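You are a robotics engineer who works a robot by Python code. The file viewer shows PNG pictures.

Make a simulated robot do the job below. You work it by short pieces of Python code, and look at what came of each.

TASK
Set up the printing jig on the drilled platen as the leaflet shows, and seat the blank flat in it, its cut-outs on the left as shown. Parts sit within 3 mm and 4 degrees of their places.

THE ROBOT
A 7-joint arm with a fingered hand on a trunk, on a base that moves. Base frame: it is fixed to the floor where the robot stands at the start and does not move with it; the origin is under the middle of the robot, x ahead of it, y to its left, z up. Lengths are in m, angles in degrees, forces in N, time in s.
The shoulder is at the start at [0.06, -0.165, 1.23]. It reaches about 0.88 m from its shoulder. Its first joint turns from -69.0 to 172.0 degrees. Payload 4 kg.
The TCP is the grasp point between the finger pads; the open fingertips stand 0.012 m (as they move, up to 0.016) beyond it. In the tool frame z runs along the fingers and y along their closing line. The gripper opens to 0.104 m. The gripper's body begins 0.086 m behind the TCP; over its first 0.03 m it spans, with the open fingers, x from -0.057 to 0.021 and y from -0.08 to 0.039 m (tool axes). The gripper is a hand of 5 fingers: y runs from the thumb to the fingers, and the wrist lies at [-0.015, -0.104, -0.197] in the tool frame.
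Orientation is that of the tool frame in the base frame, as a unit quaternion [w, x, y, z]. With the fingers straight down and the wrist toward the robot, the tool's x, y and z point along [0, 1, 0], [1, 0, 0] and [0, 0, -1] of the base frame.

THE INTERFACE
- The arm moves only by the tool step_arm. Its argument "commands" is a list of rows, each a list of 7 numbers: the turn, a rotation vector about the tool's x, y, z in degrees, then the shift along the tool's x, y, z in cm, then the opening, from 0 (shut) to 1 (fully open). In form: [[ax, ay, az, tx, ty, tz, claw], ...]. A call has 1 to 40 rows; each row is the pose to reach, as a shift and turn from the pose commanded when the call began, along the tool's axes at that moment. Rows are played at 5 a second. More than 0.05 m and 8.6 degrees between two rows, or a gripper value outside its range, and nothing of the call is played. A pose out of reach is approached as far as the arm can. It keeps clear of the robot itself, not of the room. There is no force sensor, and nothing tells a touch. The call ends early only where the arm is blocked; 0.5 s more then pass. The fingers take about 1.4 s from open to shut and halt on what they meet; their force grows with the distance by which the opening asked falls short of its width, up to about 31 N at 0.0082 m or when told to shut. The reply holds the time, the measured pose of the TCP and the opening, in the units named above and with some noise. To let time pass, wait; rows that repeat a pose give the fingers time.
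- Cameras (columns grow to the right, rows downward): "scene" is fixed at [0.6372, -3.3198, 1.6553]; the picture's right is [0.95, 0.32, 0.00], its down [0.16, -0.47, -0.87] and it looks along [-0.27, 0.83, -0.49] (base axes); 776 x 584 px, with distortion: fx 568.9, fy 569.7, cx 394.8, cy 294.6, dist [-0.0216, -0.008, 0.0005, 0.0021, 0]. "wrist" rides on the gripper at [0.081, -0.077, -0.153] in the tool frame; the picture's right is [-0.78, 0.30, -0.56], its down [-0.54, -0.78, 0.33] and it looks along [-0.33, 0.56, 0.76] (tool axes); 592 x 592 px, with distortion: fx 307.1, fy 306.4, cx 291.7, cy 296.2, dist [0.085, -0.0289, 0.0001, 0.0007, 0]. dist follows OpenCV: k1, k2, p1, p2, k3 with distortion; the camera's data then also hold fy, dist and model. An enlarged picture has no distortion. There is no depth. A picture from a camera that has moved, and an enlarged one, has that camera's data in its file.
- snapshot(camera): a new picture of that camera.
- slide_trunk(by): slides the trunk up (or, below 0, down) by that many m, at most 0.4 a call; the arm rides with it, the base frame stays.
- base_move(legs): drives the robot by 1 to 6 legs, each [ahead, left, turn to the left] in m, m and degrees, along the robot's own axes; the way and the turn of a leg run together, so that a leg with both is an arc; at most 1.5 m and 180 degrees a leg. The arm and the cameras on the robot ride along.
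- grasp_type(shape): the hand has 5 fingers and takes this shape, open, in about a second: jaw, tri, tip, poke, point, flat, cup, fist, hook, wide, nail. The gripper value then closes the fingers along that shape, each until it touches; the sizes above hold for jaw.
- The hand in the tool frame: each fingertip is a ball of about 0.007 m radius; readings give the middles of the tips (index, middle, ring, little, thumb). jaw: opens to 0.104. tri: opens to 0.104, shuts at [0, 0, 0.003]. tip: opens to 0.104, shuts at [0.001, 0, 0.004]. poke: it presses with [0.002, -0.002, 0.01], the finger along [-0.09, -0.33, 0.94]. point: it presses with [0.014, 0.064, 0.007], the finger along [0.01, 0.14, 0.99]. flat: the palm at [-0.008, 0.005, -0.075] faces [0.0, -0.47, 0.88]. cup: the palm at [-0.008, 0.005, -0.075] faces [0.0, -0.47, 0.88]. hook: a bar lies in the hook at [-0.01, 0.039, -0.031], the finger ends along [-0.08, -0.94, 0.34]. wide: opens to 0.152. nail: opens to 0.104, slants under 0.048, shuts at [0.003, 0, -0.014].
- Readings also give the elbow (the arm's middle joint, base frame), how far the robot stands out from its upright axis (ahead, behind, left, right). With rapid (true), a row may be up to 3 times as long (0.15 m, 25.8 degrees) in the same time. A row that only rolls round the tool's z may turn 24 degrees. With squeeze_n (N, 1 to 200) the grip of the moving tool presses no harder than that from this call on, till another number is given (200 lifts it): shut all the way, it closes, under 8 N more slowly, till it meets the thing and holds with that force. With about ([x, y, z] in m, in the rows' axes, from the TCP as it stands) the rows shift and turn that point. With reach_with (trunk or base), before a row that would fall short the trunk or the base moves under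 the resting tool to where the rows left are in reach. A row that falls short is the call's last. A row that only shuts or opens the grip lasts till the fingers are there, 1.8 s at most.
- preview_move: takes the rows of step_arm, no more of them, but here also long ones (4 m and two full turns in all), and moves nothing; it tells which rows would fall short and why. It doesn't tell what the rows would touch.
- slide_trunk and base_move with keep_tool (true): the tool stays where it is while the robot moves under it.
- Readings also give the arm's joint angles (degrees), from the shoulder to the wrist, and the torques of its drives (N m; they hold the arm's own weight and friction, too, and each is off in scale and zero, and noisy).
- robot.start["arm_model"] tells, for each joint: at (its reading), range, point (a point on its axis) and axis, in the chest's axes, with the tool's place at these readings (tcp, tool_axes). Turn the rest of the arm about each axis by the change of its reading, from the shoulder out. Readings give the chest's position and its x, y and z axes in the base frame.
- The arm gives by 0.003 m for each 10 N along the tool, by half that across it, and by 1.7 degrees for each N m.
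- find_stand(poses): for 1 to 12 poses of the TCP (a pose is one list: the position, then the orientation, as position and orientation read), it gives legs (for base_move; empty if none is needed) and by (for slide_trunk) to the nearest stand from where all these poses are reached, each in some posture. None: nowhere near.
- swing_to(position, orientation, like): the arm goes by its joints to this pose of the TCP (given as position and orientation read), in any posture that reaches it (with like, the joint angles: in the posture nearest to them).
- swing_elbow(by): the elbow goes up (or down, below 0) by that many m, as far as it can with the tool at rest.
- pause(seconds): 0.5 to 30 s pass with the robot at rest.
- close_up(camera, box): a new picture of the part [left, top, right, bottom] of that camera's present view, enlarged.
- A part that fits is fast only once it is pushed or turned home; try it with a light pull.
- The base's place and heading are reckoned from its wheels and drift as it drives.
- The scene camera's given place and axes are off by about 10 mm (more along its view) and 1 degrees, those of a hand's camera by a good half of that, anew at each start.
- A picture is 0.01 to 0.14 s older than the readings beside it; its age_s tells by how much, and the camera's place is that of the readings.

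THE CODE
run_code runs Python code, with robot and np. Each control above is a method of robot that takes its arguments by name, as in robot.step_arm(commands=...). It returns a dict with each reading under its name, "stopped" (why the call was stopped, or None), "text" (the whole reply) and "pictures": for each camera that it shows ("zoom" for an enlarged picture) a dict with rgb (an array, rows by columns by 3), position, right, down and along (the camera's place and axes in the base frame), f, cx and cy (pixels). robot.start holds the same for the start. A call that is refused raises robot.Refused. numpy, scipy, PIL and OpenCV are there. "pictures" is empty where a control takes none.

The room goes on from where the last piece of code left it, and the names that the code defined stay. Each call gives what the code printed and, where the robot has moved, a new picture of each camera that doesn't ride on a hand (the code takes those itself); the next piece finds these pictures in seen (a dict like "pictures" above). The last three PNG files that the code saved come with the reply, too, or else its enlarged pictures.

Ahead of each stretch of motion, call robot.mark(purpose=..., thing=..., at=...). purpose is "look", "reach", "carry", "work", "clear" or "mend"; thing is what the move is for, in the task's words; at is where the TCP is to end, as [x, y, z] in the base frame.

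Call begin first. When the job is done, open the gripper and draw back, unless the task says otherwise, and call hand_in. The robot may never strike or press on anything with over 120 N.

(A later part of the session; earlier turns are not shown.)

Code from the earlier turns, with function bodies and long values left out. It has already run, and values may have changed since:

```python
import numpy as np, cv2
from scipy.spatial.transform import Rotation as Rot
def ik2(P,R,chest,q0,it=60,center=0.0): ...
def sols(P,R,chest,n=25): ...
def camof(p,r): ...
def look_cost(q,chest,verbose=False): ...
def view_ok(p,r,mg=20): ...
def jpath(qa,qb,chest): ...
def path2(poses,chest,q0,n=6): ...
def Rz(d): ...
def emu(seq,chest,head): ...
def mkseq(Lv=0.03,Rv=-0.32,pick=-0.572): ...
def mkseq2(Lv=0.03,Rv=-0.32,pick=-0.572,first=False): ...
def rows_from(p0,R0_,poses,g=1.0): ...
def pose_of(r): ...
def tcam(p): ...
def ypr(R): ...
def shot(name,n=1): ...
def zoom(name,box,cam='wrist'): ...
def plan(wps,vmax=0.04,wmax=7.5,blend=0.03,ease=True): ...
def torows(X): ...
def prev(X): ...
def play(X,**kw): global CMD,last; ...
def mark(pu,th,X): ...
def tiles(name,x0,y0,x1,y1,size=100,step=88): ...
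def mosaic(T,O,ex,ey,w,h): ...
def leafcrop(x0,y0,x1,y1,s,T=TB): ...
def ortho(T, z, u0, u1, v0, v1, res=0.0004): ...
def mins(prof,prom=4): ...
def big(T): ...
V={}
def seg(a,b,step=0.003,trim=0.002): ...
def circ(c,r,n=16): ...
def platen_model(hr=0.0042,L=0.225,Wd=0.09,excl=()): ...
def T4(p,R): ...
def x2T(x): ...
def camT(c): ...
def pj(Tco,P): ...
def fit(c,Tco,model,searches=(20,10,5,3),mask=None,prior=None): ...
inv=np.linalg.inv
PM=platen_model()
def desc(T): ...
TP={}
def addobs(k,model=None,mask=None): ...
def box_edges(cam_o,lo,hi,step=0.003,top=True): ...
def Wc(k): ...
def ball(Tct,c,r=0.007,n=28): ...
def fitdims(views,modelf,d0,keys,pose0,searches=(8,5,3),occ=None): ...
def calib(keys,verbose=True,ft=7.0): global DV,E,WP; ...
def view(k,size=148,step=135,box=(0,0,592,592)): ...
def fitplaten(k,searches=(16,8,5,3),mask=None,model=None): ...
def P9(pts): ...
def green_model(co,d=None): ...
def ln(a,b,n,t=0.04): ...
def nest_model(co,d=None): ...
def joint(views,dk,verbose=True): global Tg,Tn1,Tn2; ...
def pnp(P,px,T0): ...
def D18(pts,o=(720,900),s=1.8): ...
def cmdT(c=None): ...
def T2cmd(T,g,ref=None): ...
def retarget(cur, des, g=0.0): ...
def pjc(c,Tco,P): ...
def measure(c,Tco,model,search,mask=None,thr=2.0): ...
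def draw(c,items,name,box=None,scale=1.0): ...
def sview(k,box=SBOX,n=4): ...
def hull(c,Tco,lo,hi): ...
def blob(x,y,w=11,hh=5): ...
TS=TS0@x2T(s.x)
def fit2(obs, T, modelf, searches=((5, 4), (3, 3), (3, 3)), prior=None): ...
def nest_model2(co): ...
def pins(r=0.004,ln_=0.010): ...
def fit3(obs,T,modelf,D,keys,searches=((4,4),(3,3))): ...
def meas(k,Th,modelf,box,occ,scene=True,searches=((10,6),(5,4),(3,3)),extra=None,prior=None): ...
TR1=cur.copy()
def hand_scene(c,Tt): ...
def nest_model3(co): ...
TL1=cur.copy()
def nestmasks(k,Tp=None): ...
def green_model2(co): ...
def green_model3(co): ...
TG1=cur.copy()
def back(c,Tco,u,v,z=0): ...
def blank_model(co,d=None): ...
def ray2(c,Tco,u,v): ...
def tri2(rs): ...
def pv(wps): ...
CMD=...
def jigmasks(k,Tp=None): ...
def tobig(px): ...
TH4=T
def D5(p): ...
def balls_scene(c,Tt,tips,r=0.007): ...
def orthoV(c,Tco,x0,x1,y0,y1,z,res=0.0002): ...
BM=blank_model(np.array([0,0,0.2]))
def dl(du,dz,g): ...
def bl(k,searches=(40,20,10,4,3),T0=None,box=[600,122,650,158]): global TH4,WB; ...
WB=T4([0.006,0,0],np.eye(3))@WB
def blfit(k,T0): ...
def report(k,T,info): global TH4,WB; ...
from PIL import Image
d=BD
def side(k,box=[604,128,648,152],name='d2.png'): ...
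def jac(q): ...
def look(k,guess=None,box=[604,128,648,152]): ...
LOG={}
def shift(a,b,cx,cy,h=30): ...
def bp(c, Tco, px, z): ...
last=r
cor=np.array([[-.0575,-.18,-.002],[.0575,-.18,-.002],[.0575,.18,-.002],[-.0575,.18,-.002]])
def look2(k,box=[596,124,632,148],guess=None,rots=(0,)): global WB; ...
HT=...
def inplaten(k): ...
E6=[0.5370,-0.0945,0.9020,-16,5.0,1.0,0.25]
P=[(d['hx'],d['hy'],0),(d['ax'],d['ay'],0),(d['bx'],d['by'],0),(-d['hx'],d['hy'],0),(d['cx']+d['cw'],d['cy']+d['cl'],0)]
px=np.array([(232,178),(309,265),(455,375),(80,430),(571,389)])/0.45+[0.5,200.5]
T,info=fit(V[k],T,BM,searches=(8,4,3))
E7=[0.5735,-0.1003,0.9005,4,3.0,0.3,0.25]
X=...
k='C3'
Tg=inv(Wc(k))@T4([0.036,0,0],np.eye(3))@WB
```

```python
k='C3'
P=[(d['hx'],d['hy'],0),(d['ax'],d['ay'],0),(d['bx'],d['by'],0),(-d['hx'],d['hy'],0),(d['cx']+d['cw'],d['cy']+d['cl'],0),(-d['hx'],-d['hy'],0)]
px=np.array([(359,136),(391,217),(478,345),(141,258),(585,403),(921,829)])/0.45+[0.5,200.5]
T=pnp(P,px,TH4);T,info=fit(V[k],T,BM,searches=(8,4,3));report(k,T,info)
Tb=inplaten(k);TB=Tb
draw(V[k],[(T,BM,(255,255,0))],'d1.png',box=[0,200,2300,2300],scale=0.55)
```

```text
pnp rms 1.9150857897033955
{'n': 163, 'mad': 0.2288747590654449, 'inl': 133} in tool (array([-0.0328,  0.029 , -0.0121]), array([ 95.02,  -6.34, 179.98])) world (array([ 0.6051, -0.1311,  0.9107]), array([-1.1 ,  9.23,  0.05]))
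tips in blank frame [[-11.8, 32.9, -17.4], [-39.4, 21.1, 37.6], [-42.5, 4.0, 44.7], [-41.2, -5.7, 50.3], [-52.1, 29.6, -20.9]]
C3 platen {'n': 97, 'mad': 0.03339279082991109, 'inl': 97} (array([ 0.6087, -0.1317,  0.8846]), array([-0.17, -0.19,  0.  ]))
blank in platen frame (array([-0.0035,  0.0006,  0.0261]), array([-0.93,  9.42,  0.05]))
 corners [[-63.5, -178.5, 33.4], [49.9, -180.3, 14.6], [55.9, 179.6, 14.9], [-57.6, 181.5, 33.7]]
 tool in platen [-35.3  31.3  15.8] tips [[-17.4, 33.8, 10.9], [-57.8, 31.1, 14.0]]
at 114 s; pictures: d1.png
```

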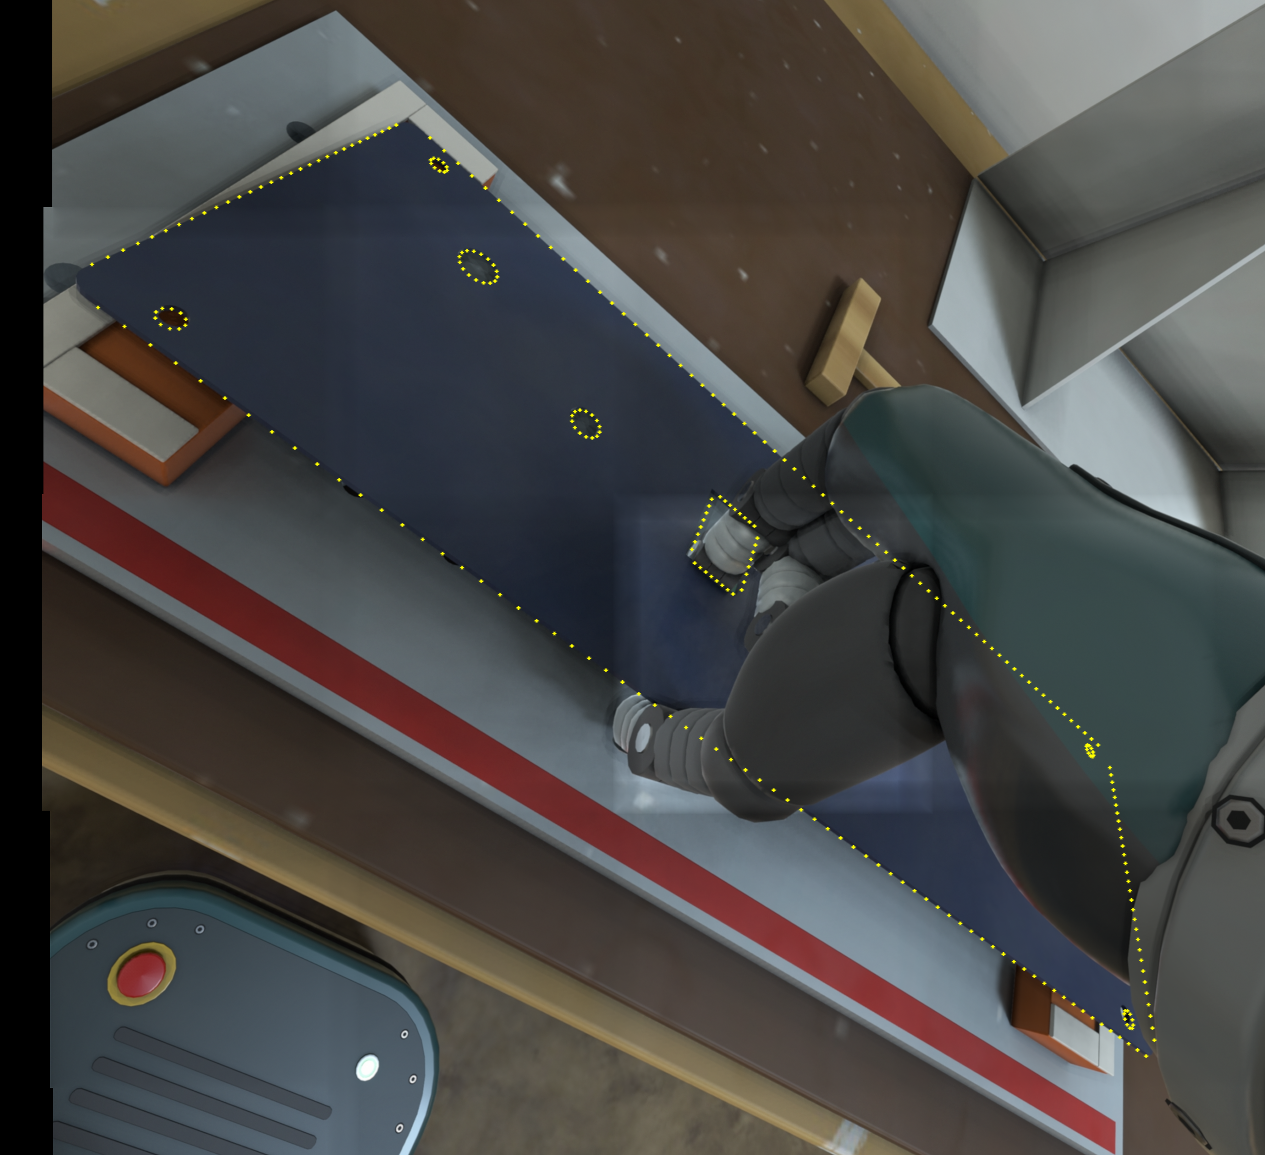

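```python
E8=[0.5795,-0.1000,0.8990,5,2.0,0.2,0.25]
X=np.array([CMD+(np.array(E8)-CMD)*s for s in(0.35,0.7,1.0)])
r=play(X)
def look3(k,guess,box=[576,118,624,146]):
    global TB,WB,TH4
    view(k);V[k]['occ']=[HT];Tp=inv(Wc(k))@WP;TH4=Tp@guess
    Tp=fitplaten(k,mask=[hull(V[k],TH4,(-0.063,-0.186,-0.004),(0.063,0.186,0.004))]+jigmasks(k))
    best=None
    piv=T4([0.0575,0,-0.002],np.eye(3))
    for ry in (0,-1.5,1.5,-3,3):
        for dx in (0,-0.002,0.002):
            T=Tp@T4([dx,0,0],np.eye(3))@guess@piv@T4([0,0,0],Rot.from_euler('y',ry,degrees=True).as_matrix())@inv(piv)
            T,info=fit(V[k],T,BM,searches=(14,8,4,3))
            if best is None or info['inl']>best[1]['inl']:best=(T,info)
    T,info=best;report(k,T,info);LOG[k]=last;TB=inplaten(k)
    draw(V[k],[(T,BM,(255,255,0))],'d1.png',box=[0,200,2300,2300],scale=0.5);side(k,box)
look3('C4',T4([0.001,0,0.0252],Rot.from_euler('y',9,degrees=True).as_matrix()))
```

```text
stopped None | pos [ 0.5767 -0.1005  0.9005] err mm [-2.8 -0.5  1.5] ang err [-0.22  0.18  0.08] w 0.0272 
 q [49.1, 17.9, -107.6, 111.1, 7.5, -87.1, 103.1] tau [14.3, -3.03, 5.96, 3.91, -2.09, 0.0, -0.01] chest z 1.3883
C4 platen {'n': 67, 'mad': 0.5294644964501688, 'inl': 43} (array([ 0.6077, -0.1347,  0.8842]), array([ 0.17, -0.16,  0.33]))
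{'n': 163, 'mad': 0.22103261455440648, 'inl': 136} in tool (array([-0.0336,  0.0284, -0.0124]), array([ 94.95,  -6.23, 179.79])) world (array([ 0.6089, -0.1321,  0.9088]), array([-0.32,  8.46, -0.12]))
tips in blank frame [[-12.9, 32.8, -16.7], [-37.4, 21.9, 42.3], [-39.2, 5.2, 48.2], [-38.7, -6.7, 54.2], [-50.9, 29.8, -21.5]]
C4 platen {'n': 68, 'mad': 0.5569913820244705, 'inl': 43} (array([ 0.6077, -0.1347,  0.8842]), array([ 0.17, -0.15,  0.33]))
blank in platen frame (array([0.0013, 0.0027, 0.0246]), array([-0.54,  8.61, -0.45]))
 corners [[-57.4, -176.8, 32.7], [56.3, -177.9, 15.4], [59.3, 182.1, 12.6], [-54.4, 183.2, 29.8]]
 tool in platen [-30.1  34.   13.3] tips [[-13.7, 35.4, 9.8], [-52.0, 32.8, 10.8]]
at 115 s; pictures: scene, d1.png, d2.png
```

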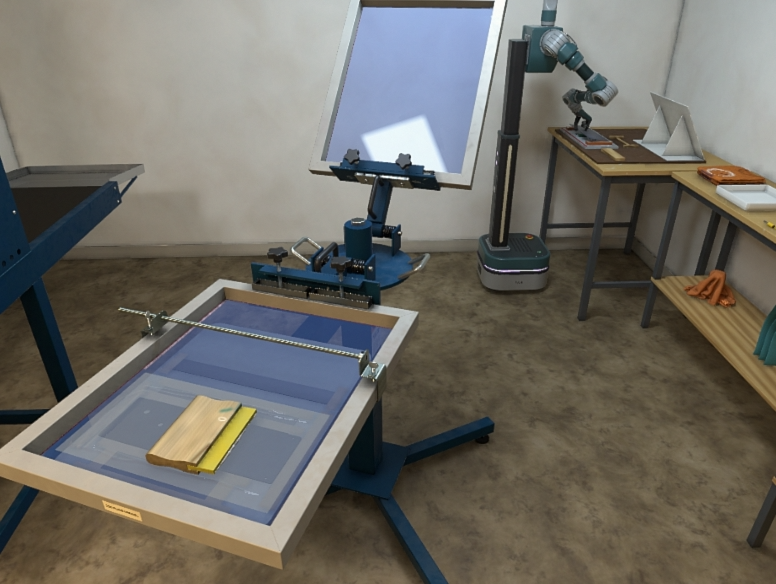

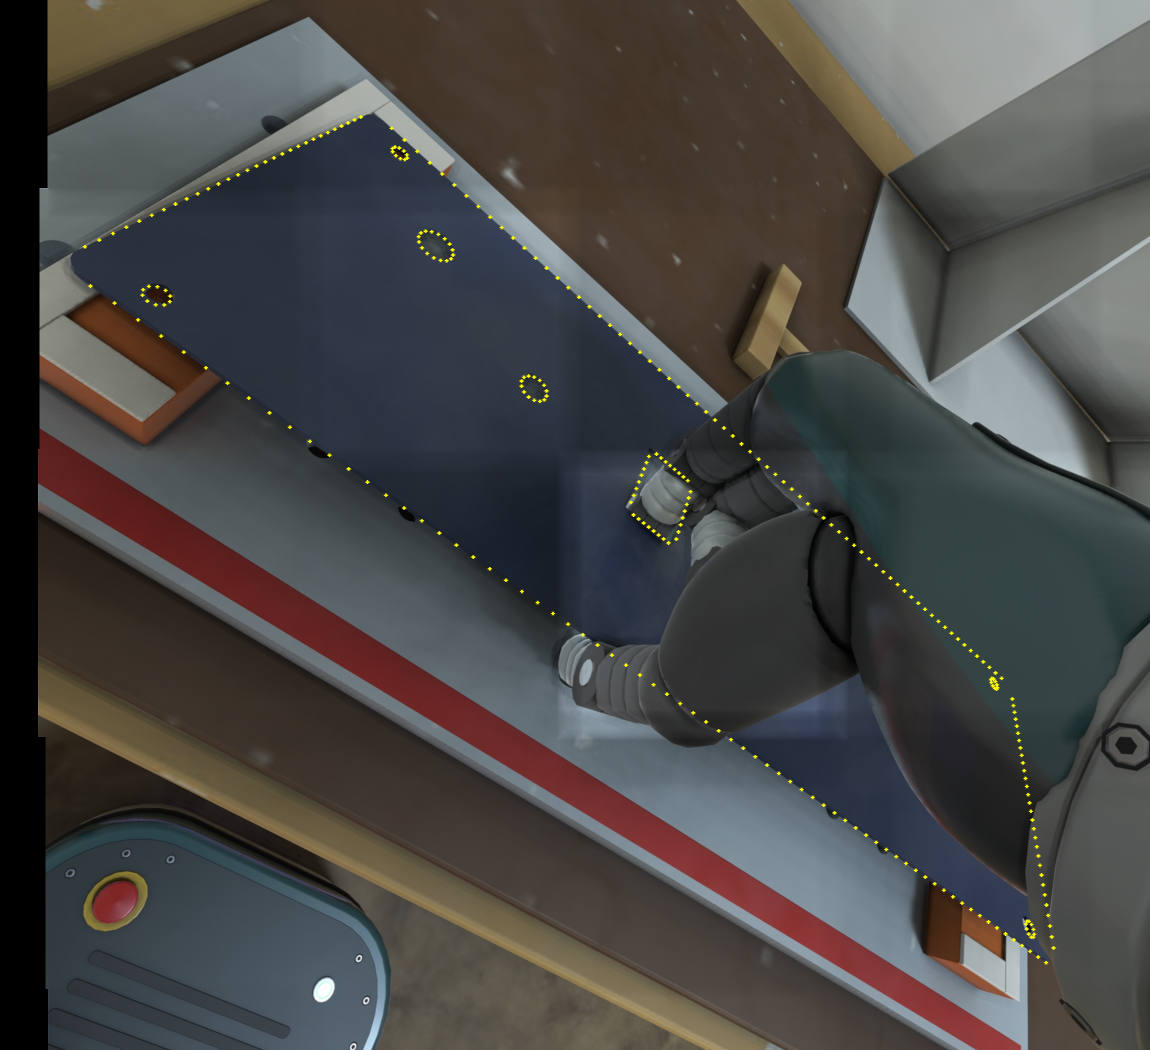

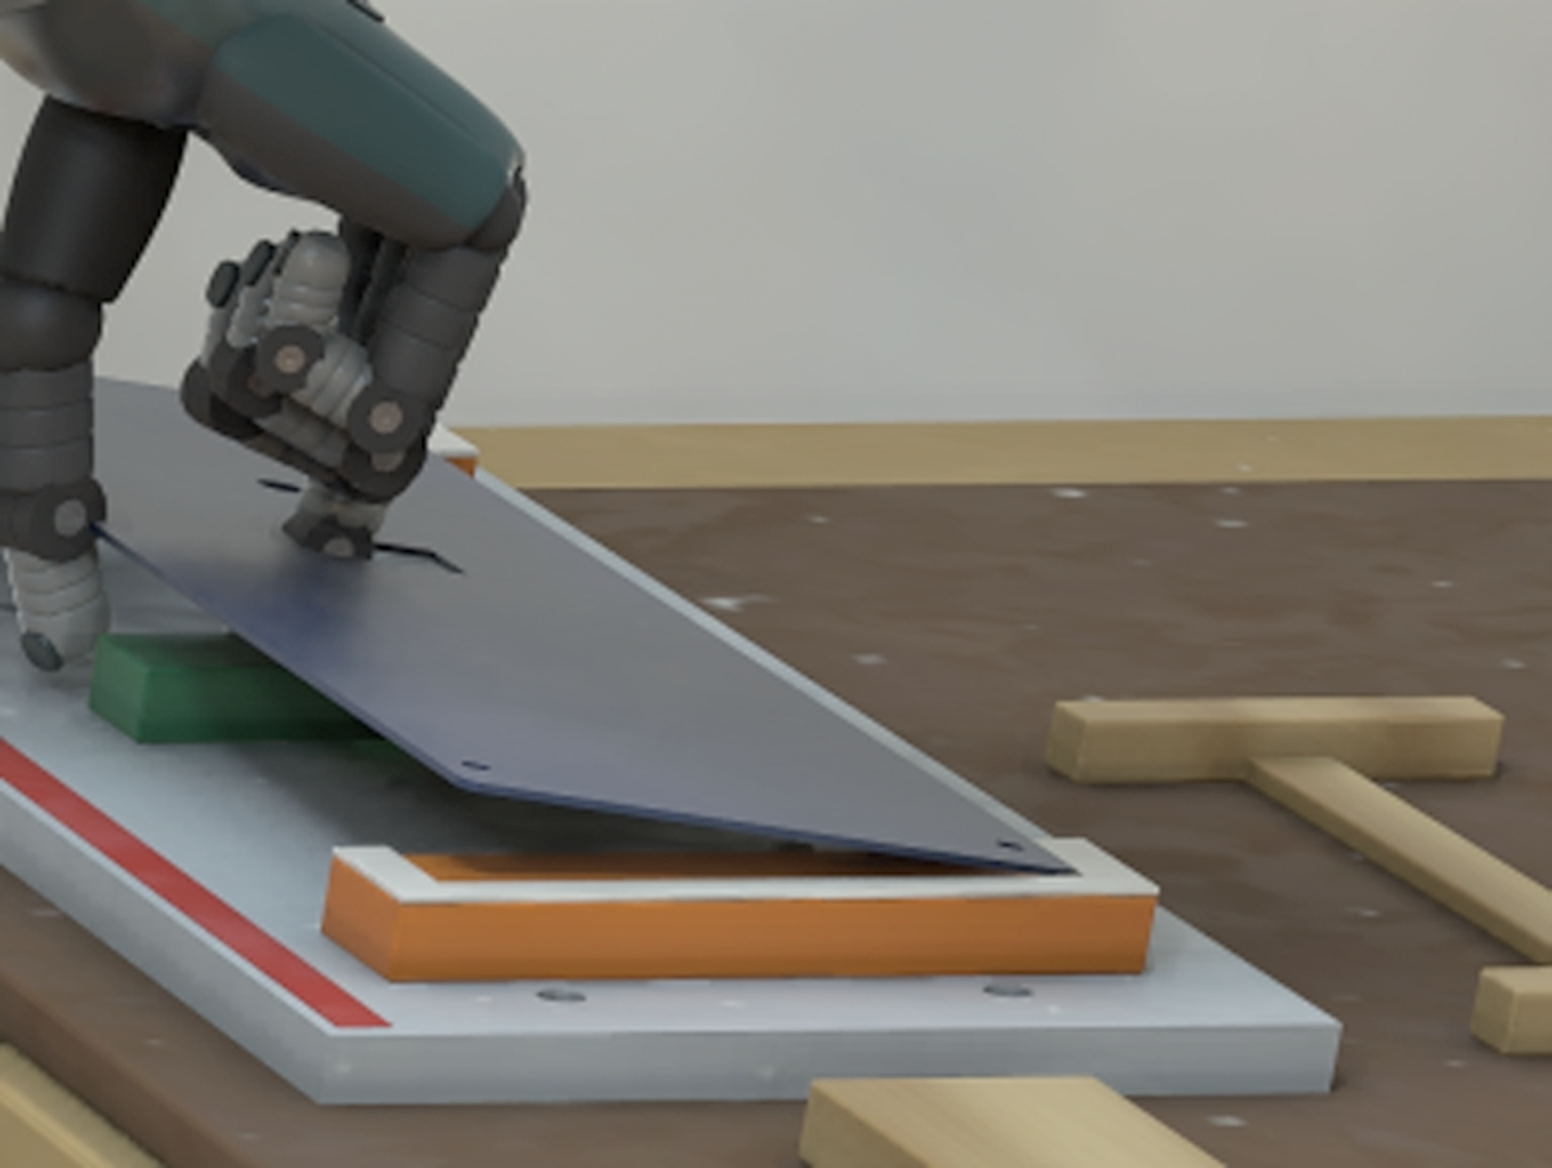

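```python
E9=[0.5765,-0.1003,0.8985,2.5,0.5,0,0.54]
c0=CMD.copy();X=[]
for g,s in zip((0.31,0.35,0.39,0.43,0.47,0.51,0.54),(0.15,0.3,0.5,0.7,0.85,1,1)):
    x=c0+(np.array(E9)-c0)*s;x[6]=g;X.append(x)
mark('work','blank',E9)
r=play(np.array(X))
look3('C5',T4([0,0,0.0162],np.eye(3)))
```

```text
stopped None | pos [ 0.5762 -0.0993  0.8991] err mm [-0.3  1.   0.6] ang err [0.2  0.33 0.02] w 0.0564 
 q [48.0, 17.2, -107.6, 111.0, 5.7, -89.6, 104.7] tau [10.68, -1.7, 3.89, 5.06, -0.67, -0.22, -0.12] chest z 1.3882
C5 platen {'n': 97, 'mad': 0.03167969999057089, 'inl': 97} (array([ 0.6081, -0.1324,  0.8851]), array([-0.19, -0.05, -0.04]))
{'n': 176, 'mad': 0.35451666264488313, 'inl': 143} in tool (array([-0.0328,  0.0304, -0.0028]), array([ 92.9 ,   1.15, 179.8 ])) world (array([ 0.6081, -0.1314,  0.9012]), array([-0.28, -0.27, -0.22]))
tips in blank frame [[2.8, 33.3, -6.2], [-34.5, 21.6, 44.3], [-36.7, 5.3, 54.1], [-37.7, -5.8, 61.9], [-68.4, 29.5, -4.4]]
C5 platen {'n': 101, 'mad': 0.032773706060056175, 'inl': 101} (array([ 0.6081, -0.1324,  0.8851]), array([-0.19, -0.05, -0.04]))
blank in platen frame (array([0.    , 0.001 , 0.0161]), array([-0.09, -0.22, -0.18]))
 corners [[-57.8, -178.9, 14.5], [57.2, -179.1, 14.9], [57.8, 180.9, 13.8], [-57.2, 181.1, 13.4]]
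 tool in platen [-32.   32.2  13.9] tips [[2.9, 34.3, 9.8], [-68.3, 30.6, 11.4]]
at 117 s; pictures: scene, d1.png, d2.png
```

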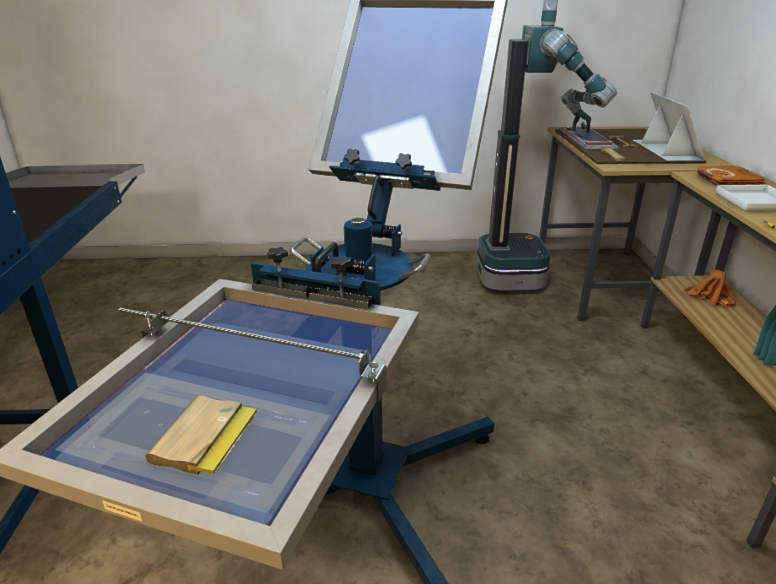

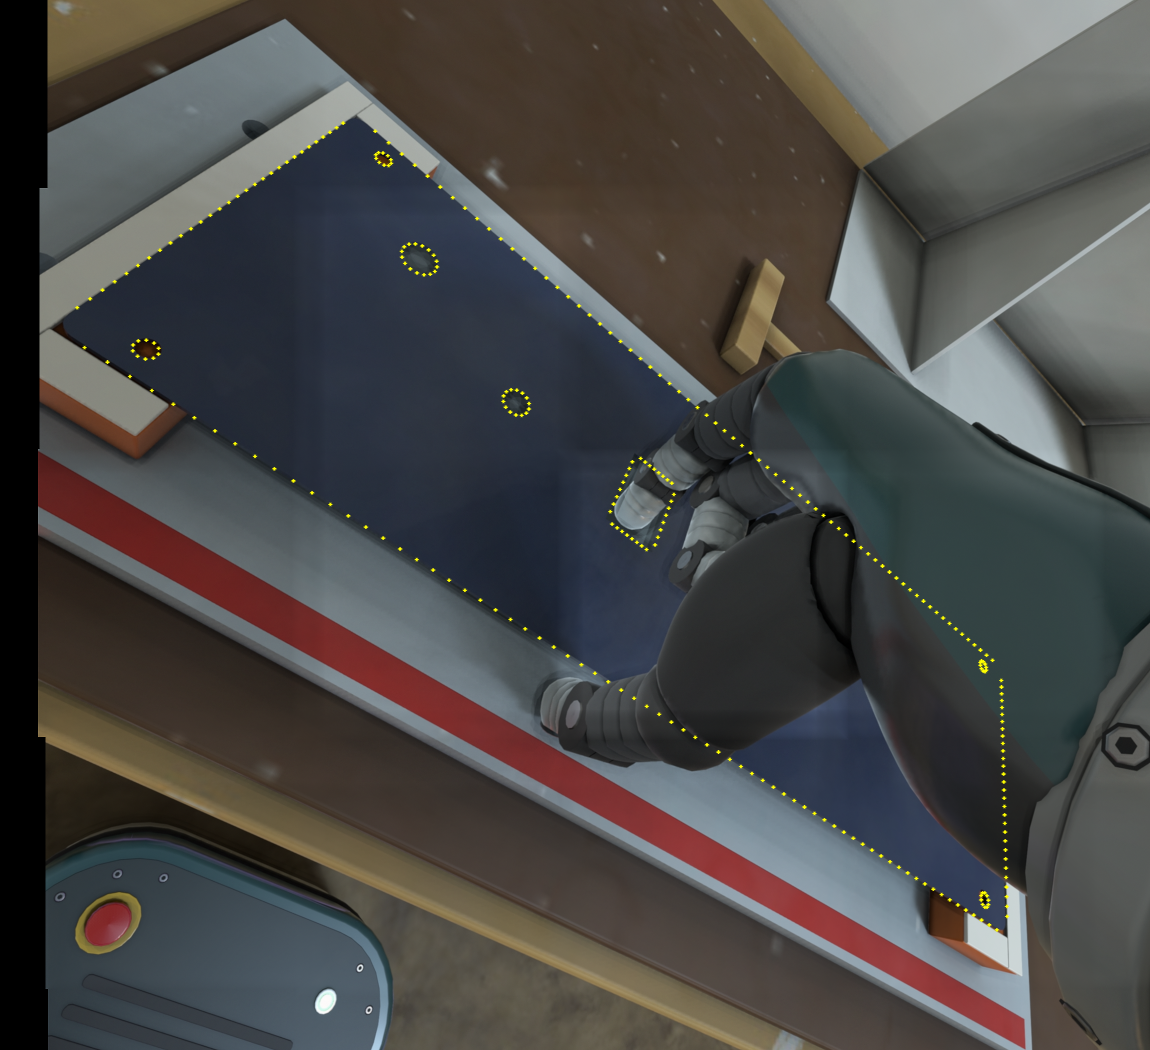

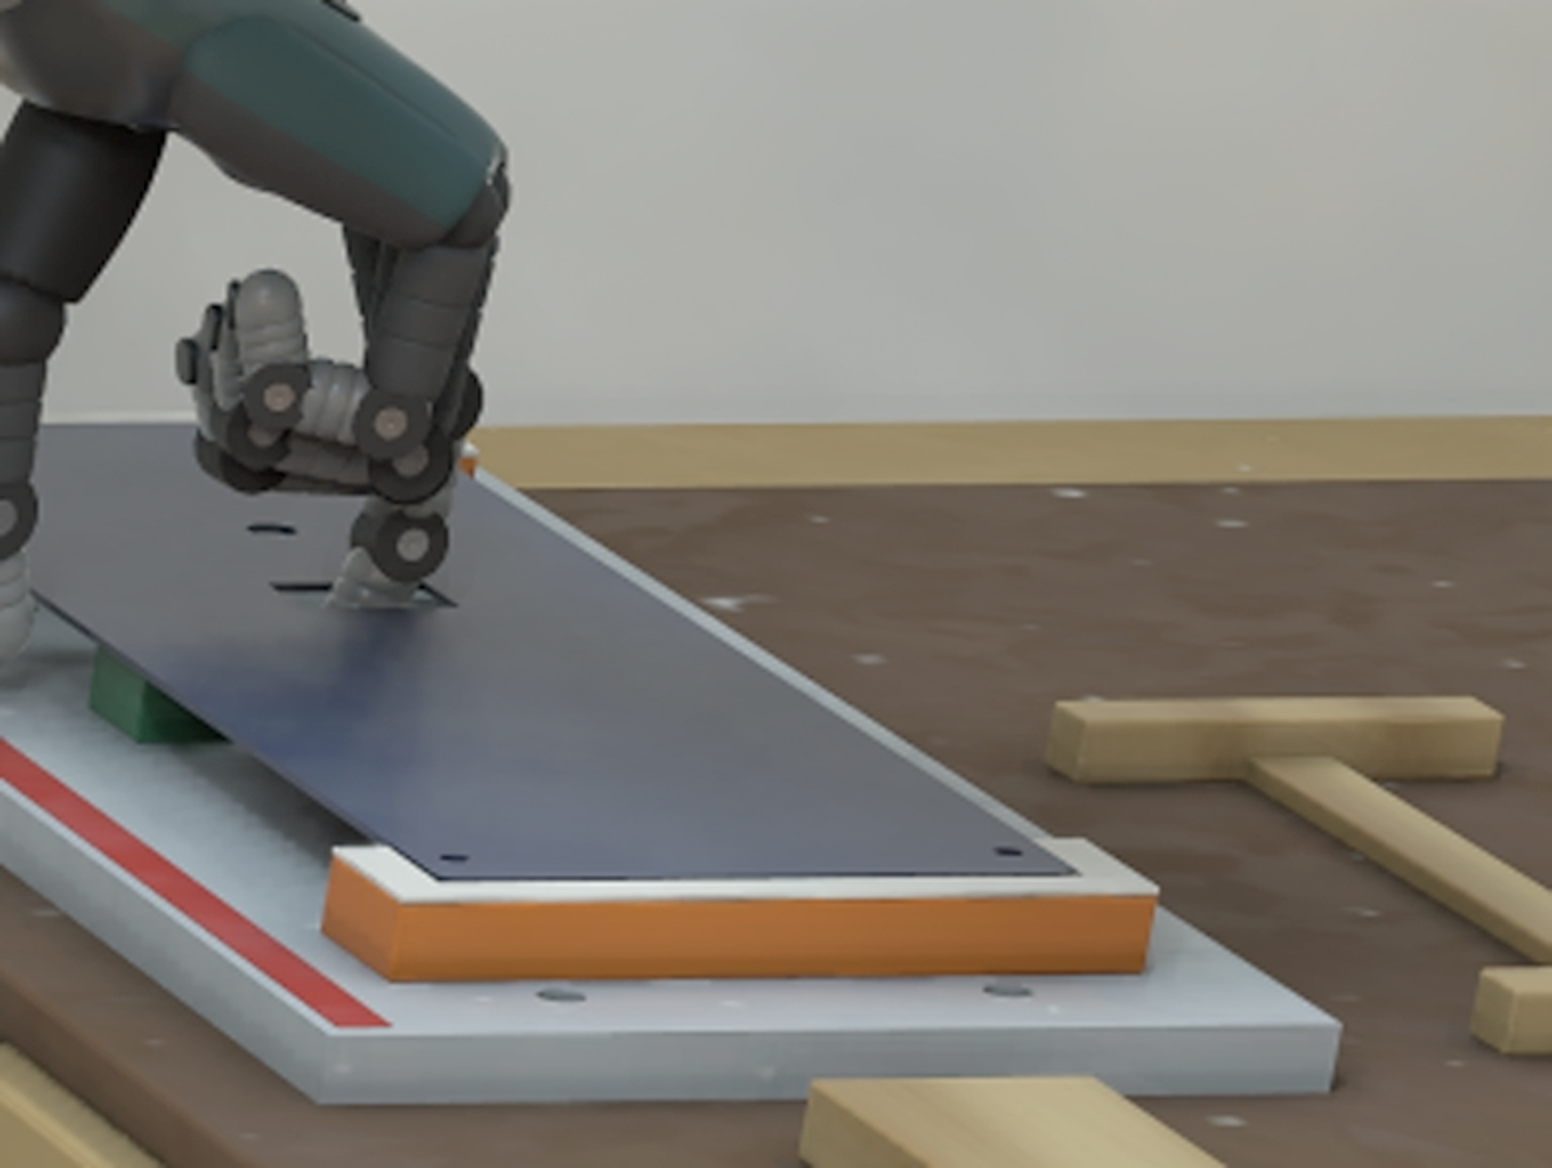

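```python
def zoomavg(cam,box,n=4,g=0.6):
    im=np.mean([robot.close_up(camera=cam,box=box)['pictures']['zoom']['rgb'] for _ in range(n)],0)
    return np.clip((im/255.)**g*255,0,255).astype(np.uint8)
# wrist picture boxes from the mosaic (4x, centre 1200)
def wbox(x,y,h=50):
    px=291.7+(x*2-1200)/4;py=296.2+(y*2+200-1200)/4
    px=min(max(px,h),592-h);py=min(max(py,h),592-h);return [int(px-h),int(py-h),int(px+h),int(py+h)]
ims=[zoomavg('wrist',wbox(*p)) for p in((110,370),(370,140),(985,925))]
Image.fromarray(np.hstack(ims)).save('a.png')
c=sview('C5z',box=[586,132,612,146],n=16);im=np.clip((c['rgb']/255.)**0.7*255,0,255).astype(np.uint8)
Image.fromarray(cv2.resize(im[270:400,100:580],None,fx=3.5,fy=3.5,interpolation=cv2.INTER_CUBIC)).save('b.png')
```

```text
at 117 s; pictures: a.png, b.png
```

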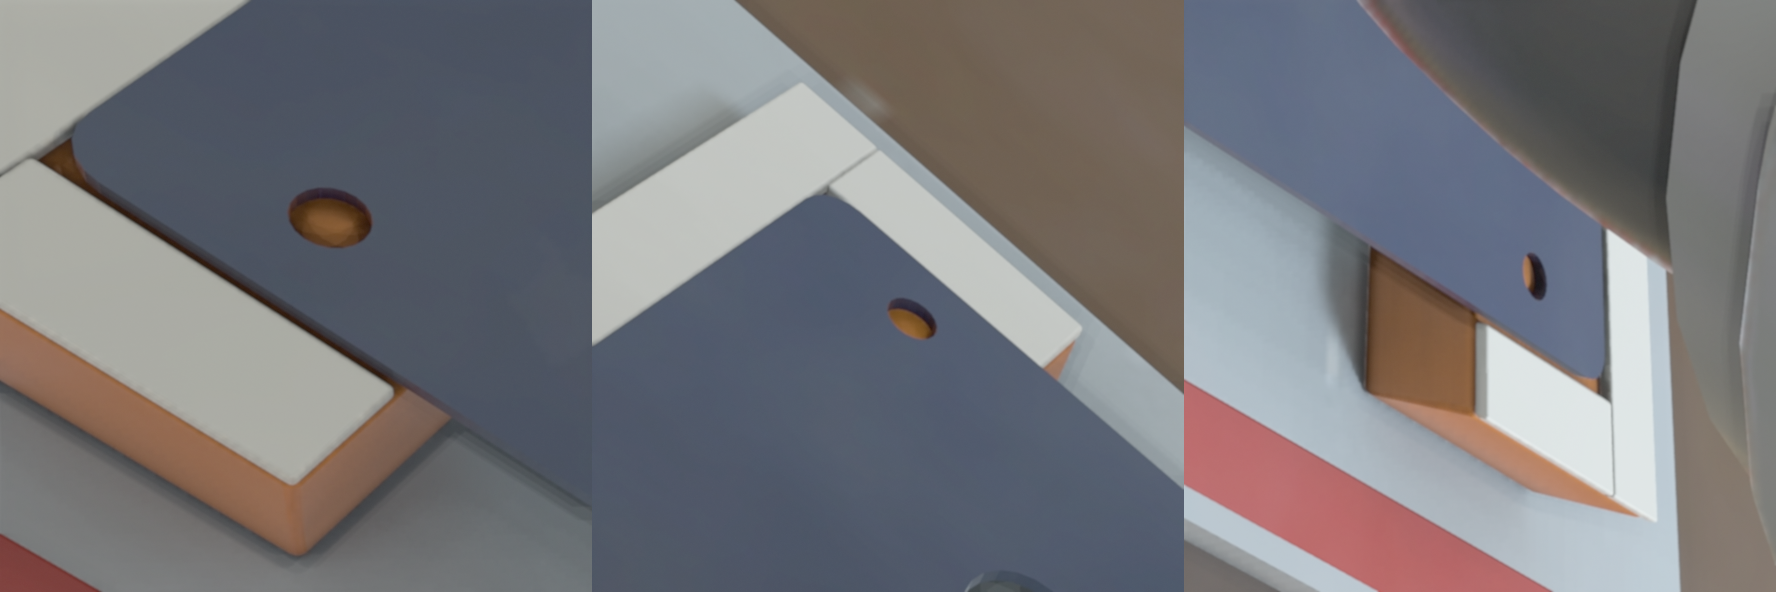

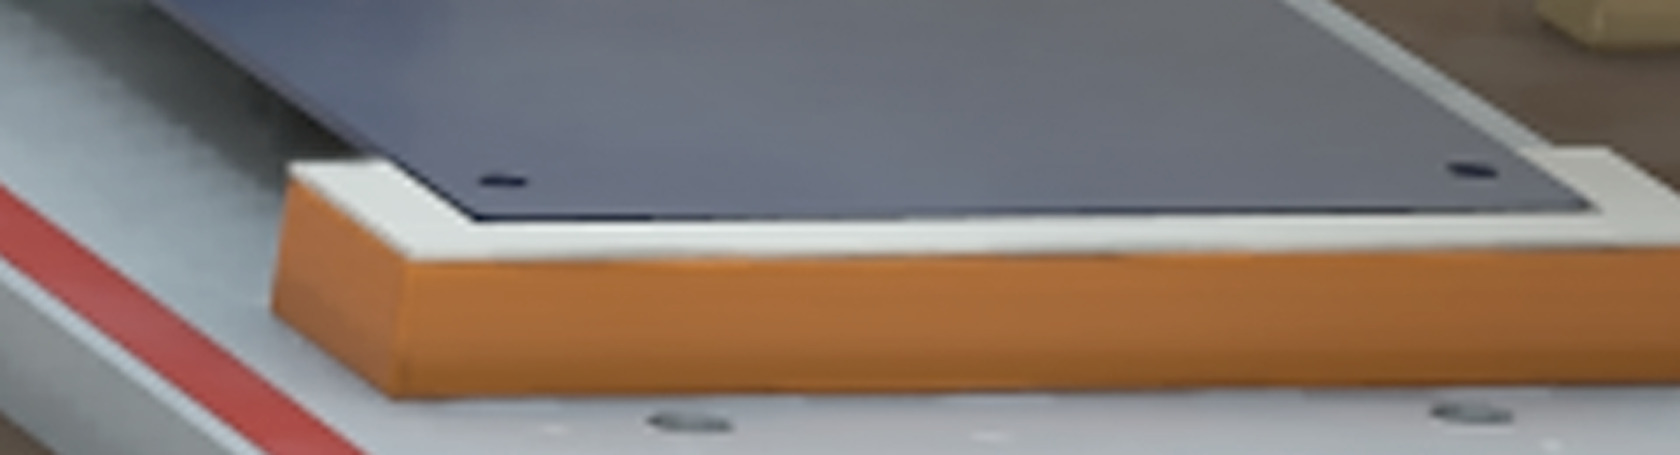

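```python
F1=[0.5765,-0.1003,0.9300,2.5,0.5,0,0.54]
F2=[0.5600,-0.1200,1.0500,2.5,-14,0,1.0]
X=plan([F1,F2],vmax=0.03,blend=0.008)
X=np.vstack([[0.5765,-0.1003,0.9040,2.5,0.5,0,0.54],X]);print(np.round(X,3))
pv=robot.preview_move(commands=torows(X));print(pv['text'])
if 'every row is in reach' in pv['text']:
    mark('clear','blank',F2);r=play(X)
    view('D1');Image.fromarray(V['D1']['rgb']).resize((1200,1200),Image.LANCZOS).save('a.png');side('D1',[558,116,638,164])
```

```text
[[  0.576  -0.1     0.904   2.5     0.5     0.      0.54 ]
 [  0.576  -0.1     0.912   2.5     0.5     0.      0.54 ]
 [  0.575  -0.102   0.94    2.5    -0.664   0.      0.577]
 [  0.571  -0.106   0.967   2.5    -3.917   0.      0.68 ]
 [  0.568  -0.111   0.993   2.5    -7.169   0.      0.783]
 [  0.564  -0.115   1.02    2.5   -10.422   0.      0.886]
 [  0.561  -0.118   1.041   2.5   -12.862   0.      0.964]
 [  0.56   -0.12    1.05    2.5   -14.      0.      1.   ]]
every row is in reach
fingertips at the last pose, as now bent (base frame): [[0.595, 0.117, 1.055], [0.553, 0.087, 1.095], [0.556, 0.071, 1.103], [0.557, 0.059, 1.109], [0.533, 0.088, 1.038]]
stopped None | pos [ 0.5599 -0.1197  1.0516] err mm [-0.1  0.3  1.6] ang err [0.2  0.07 0.16] w 0.0925 
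 q [40.3, 19.0, -95.3, 135.5, -14.0, -114.7, 87.0] tau [9.46, -2.32, 2.87, 5.11, -0.88, 0.05, -0.04] chest z 1.3871
at 124 s; pictures: scene, a.png, d2.png
```

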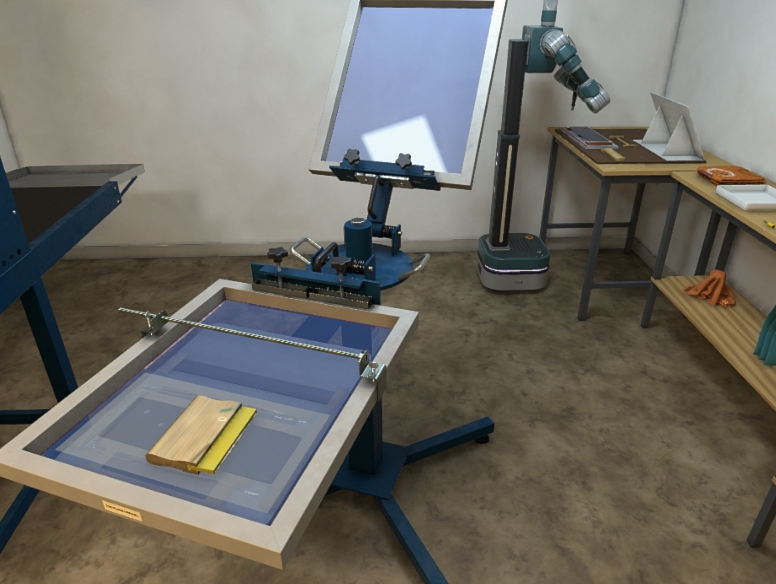

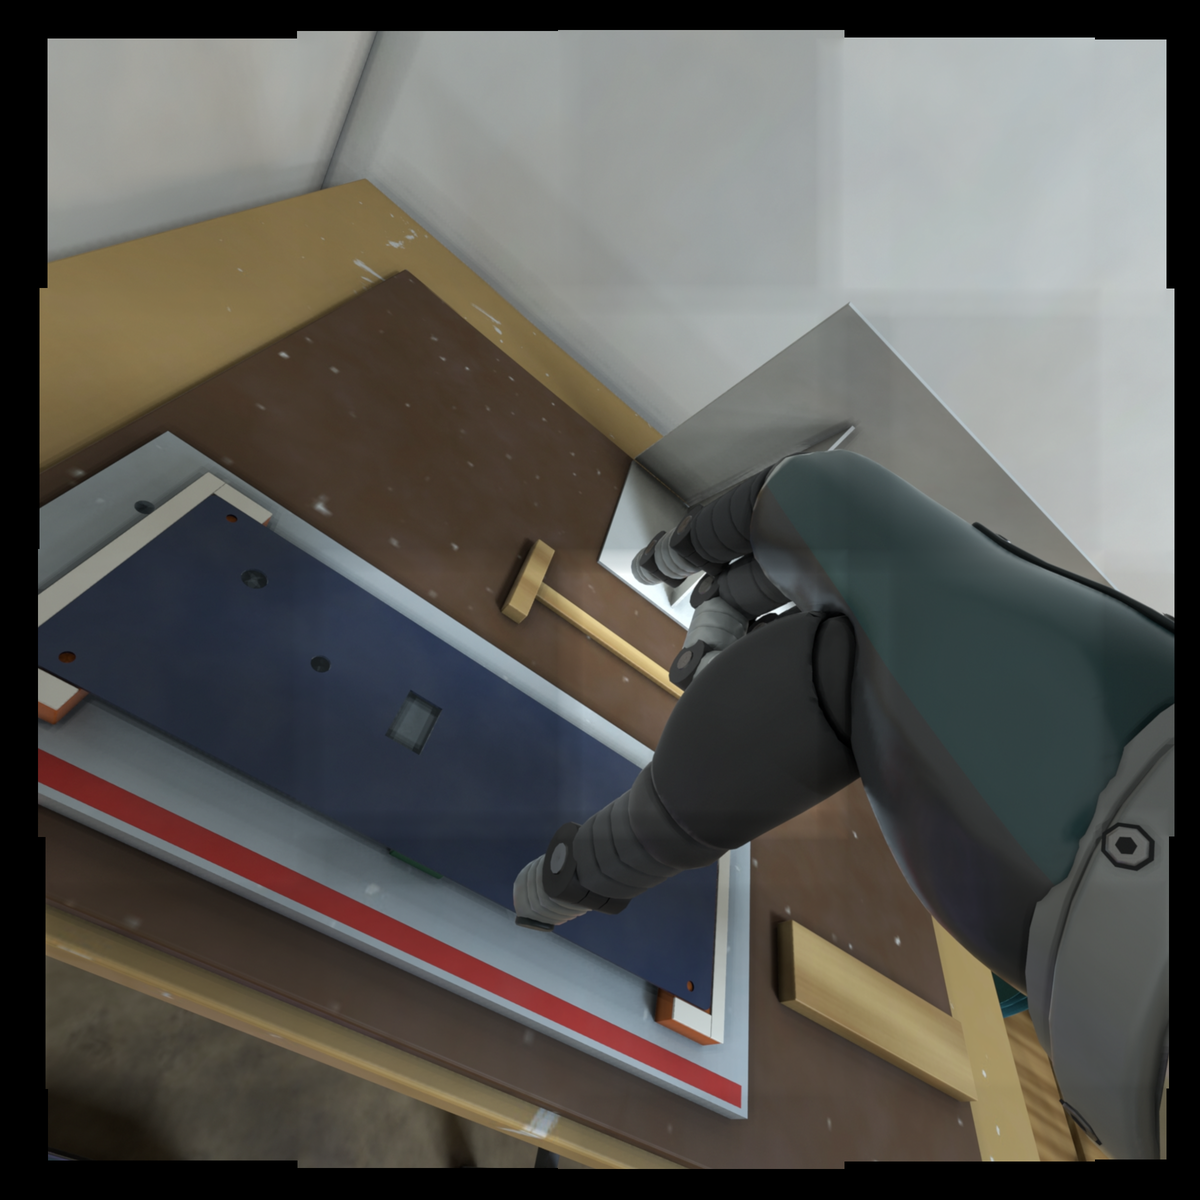

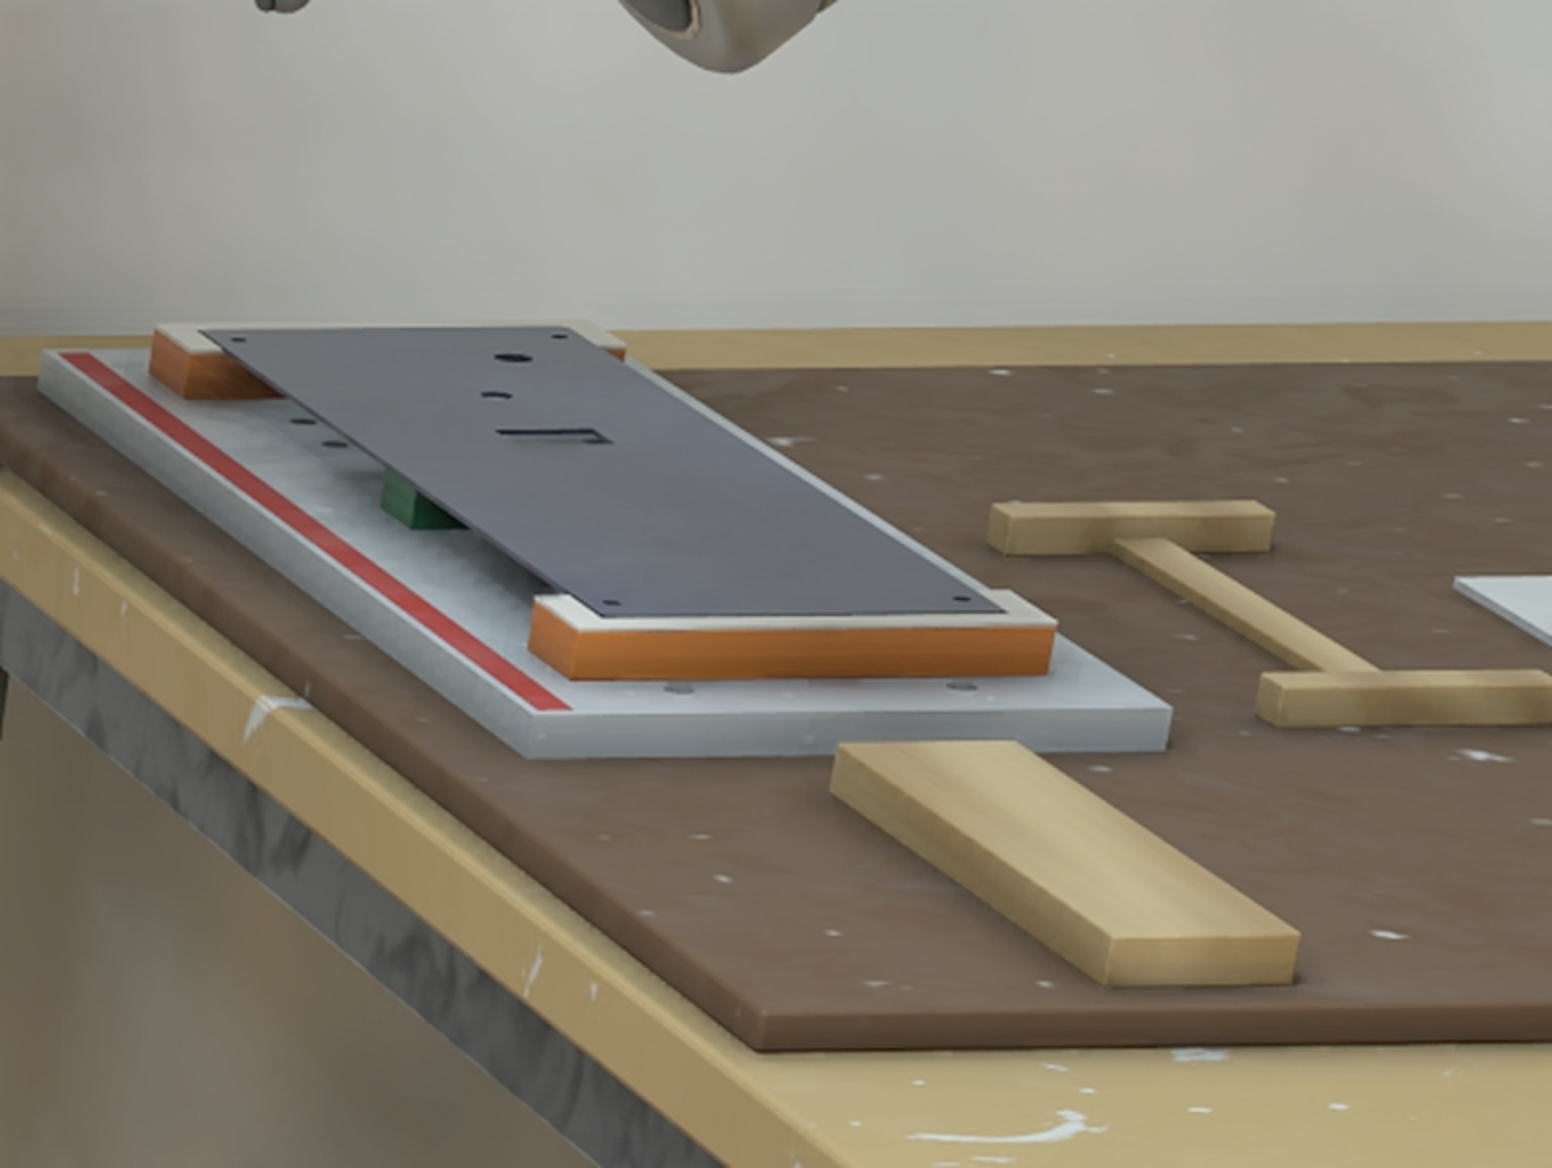

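```python
print(last['elbow'])
k='D1';V[k]['occ']=[HT];Tp=inv(Wc(k))@WP;G=T4([0,0,0.0161],np.eye(3));TH4=Tp@G
Tp=fitplaten(k,mask=[hull(V[k],TH4,(-0.063,-0.186,-0.004),(0.063,0.186,0.004))]+jigmasks(k))
c=sview('D1f',n=16);Ts,info=fit(c,TS,PM,searches=(3,3),mask=[hull(c,TS@G,(-0.07,-0.192,-0.017),(0.07,0.192,0.002))]);print('platen in scene cam, change',desc(inv(TS)@Ts),info)
Tb=fit2([('D1',Tp,1.0,None),('sD1f',Ts,1.0,None)],G,lambda co:blank_model(co))
draw(c,[(Ts@G,blank_model(inv(Ts@G)[:3,3]),(255,255,0))]+[(Ts@T,nest_model3(inv(Ts@T)[:3,3]),(0,255,255)) for T in(TR1,TL1)]+[(Ts@TG1,green_model2(inv(Ts@TG1)[:3,3]),(255,0,255))],'a.png',box=[0,140,620,400],scale=2.6)
c=sview('D1z',box=[562,124,596,140],n=24);im=np.clip((c['rgb']/255.)**0.7*255,0,255).astype(np.uint8)
Image.fromarray(cv2.resize(im[180:330,130:600],None,fx=3.5,fy=3.5,interpolation=cv2.INTER_CUBIC)).save('b.png')
```

```text
[0.635, -0.2124, 1.1366]
D1 platen {'n': 117, 'mad': 0.09856577122796144, 'inl': 117} (array([ 0.6096, -0.1342,  0.8836]), array([-0.23, -0.16, -0.28]))
numpy/_core/fromnumeric.py:3860: RuntimeWarning: Mean of empty slice.
  return _methods._mean(a, axis=axis, dtype=dtype,
numpy/_core/_methods.py:144: RuntimeWarning: invalid value encountered in scalar divide
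  ret = ret.dtype.type(ret / rcount)
platen in scene cam, change (array([-1.6349, -2.3912,  0.8829]), array([ 21.98,  -3.29, 178.87])) {'n': 0, 'mad': nan, 'inl': 0}
fit (array([0.0001, 0.0009, 0.0164]), array([-0.28,  0.03, -0.35])) [('D1', 238, 0.41)]
at 130 s; pictures: a.png, b.png
```

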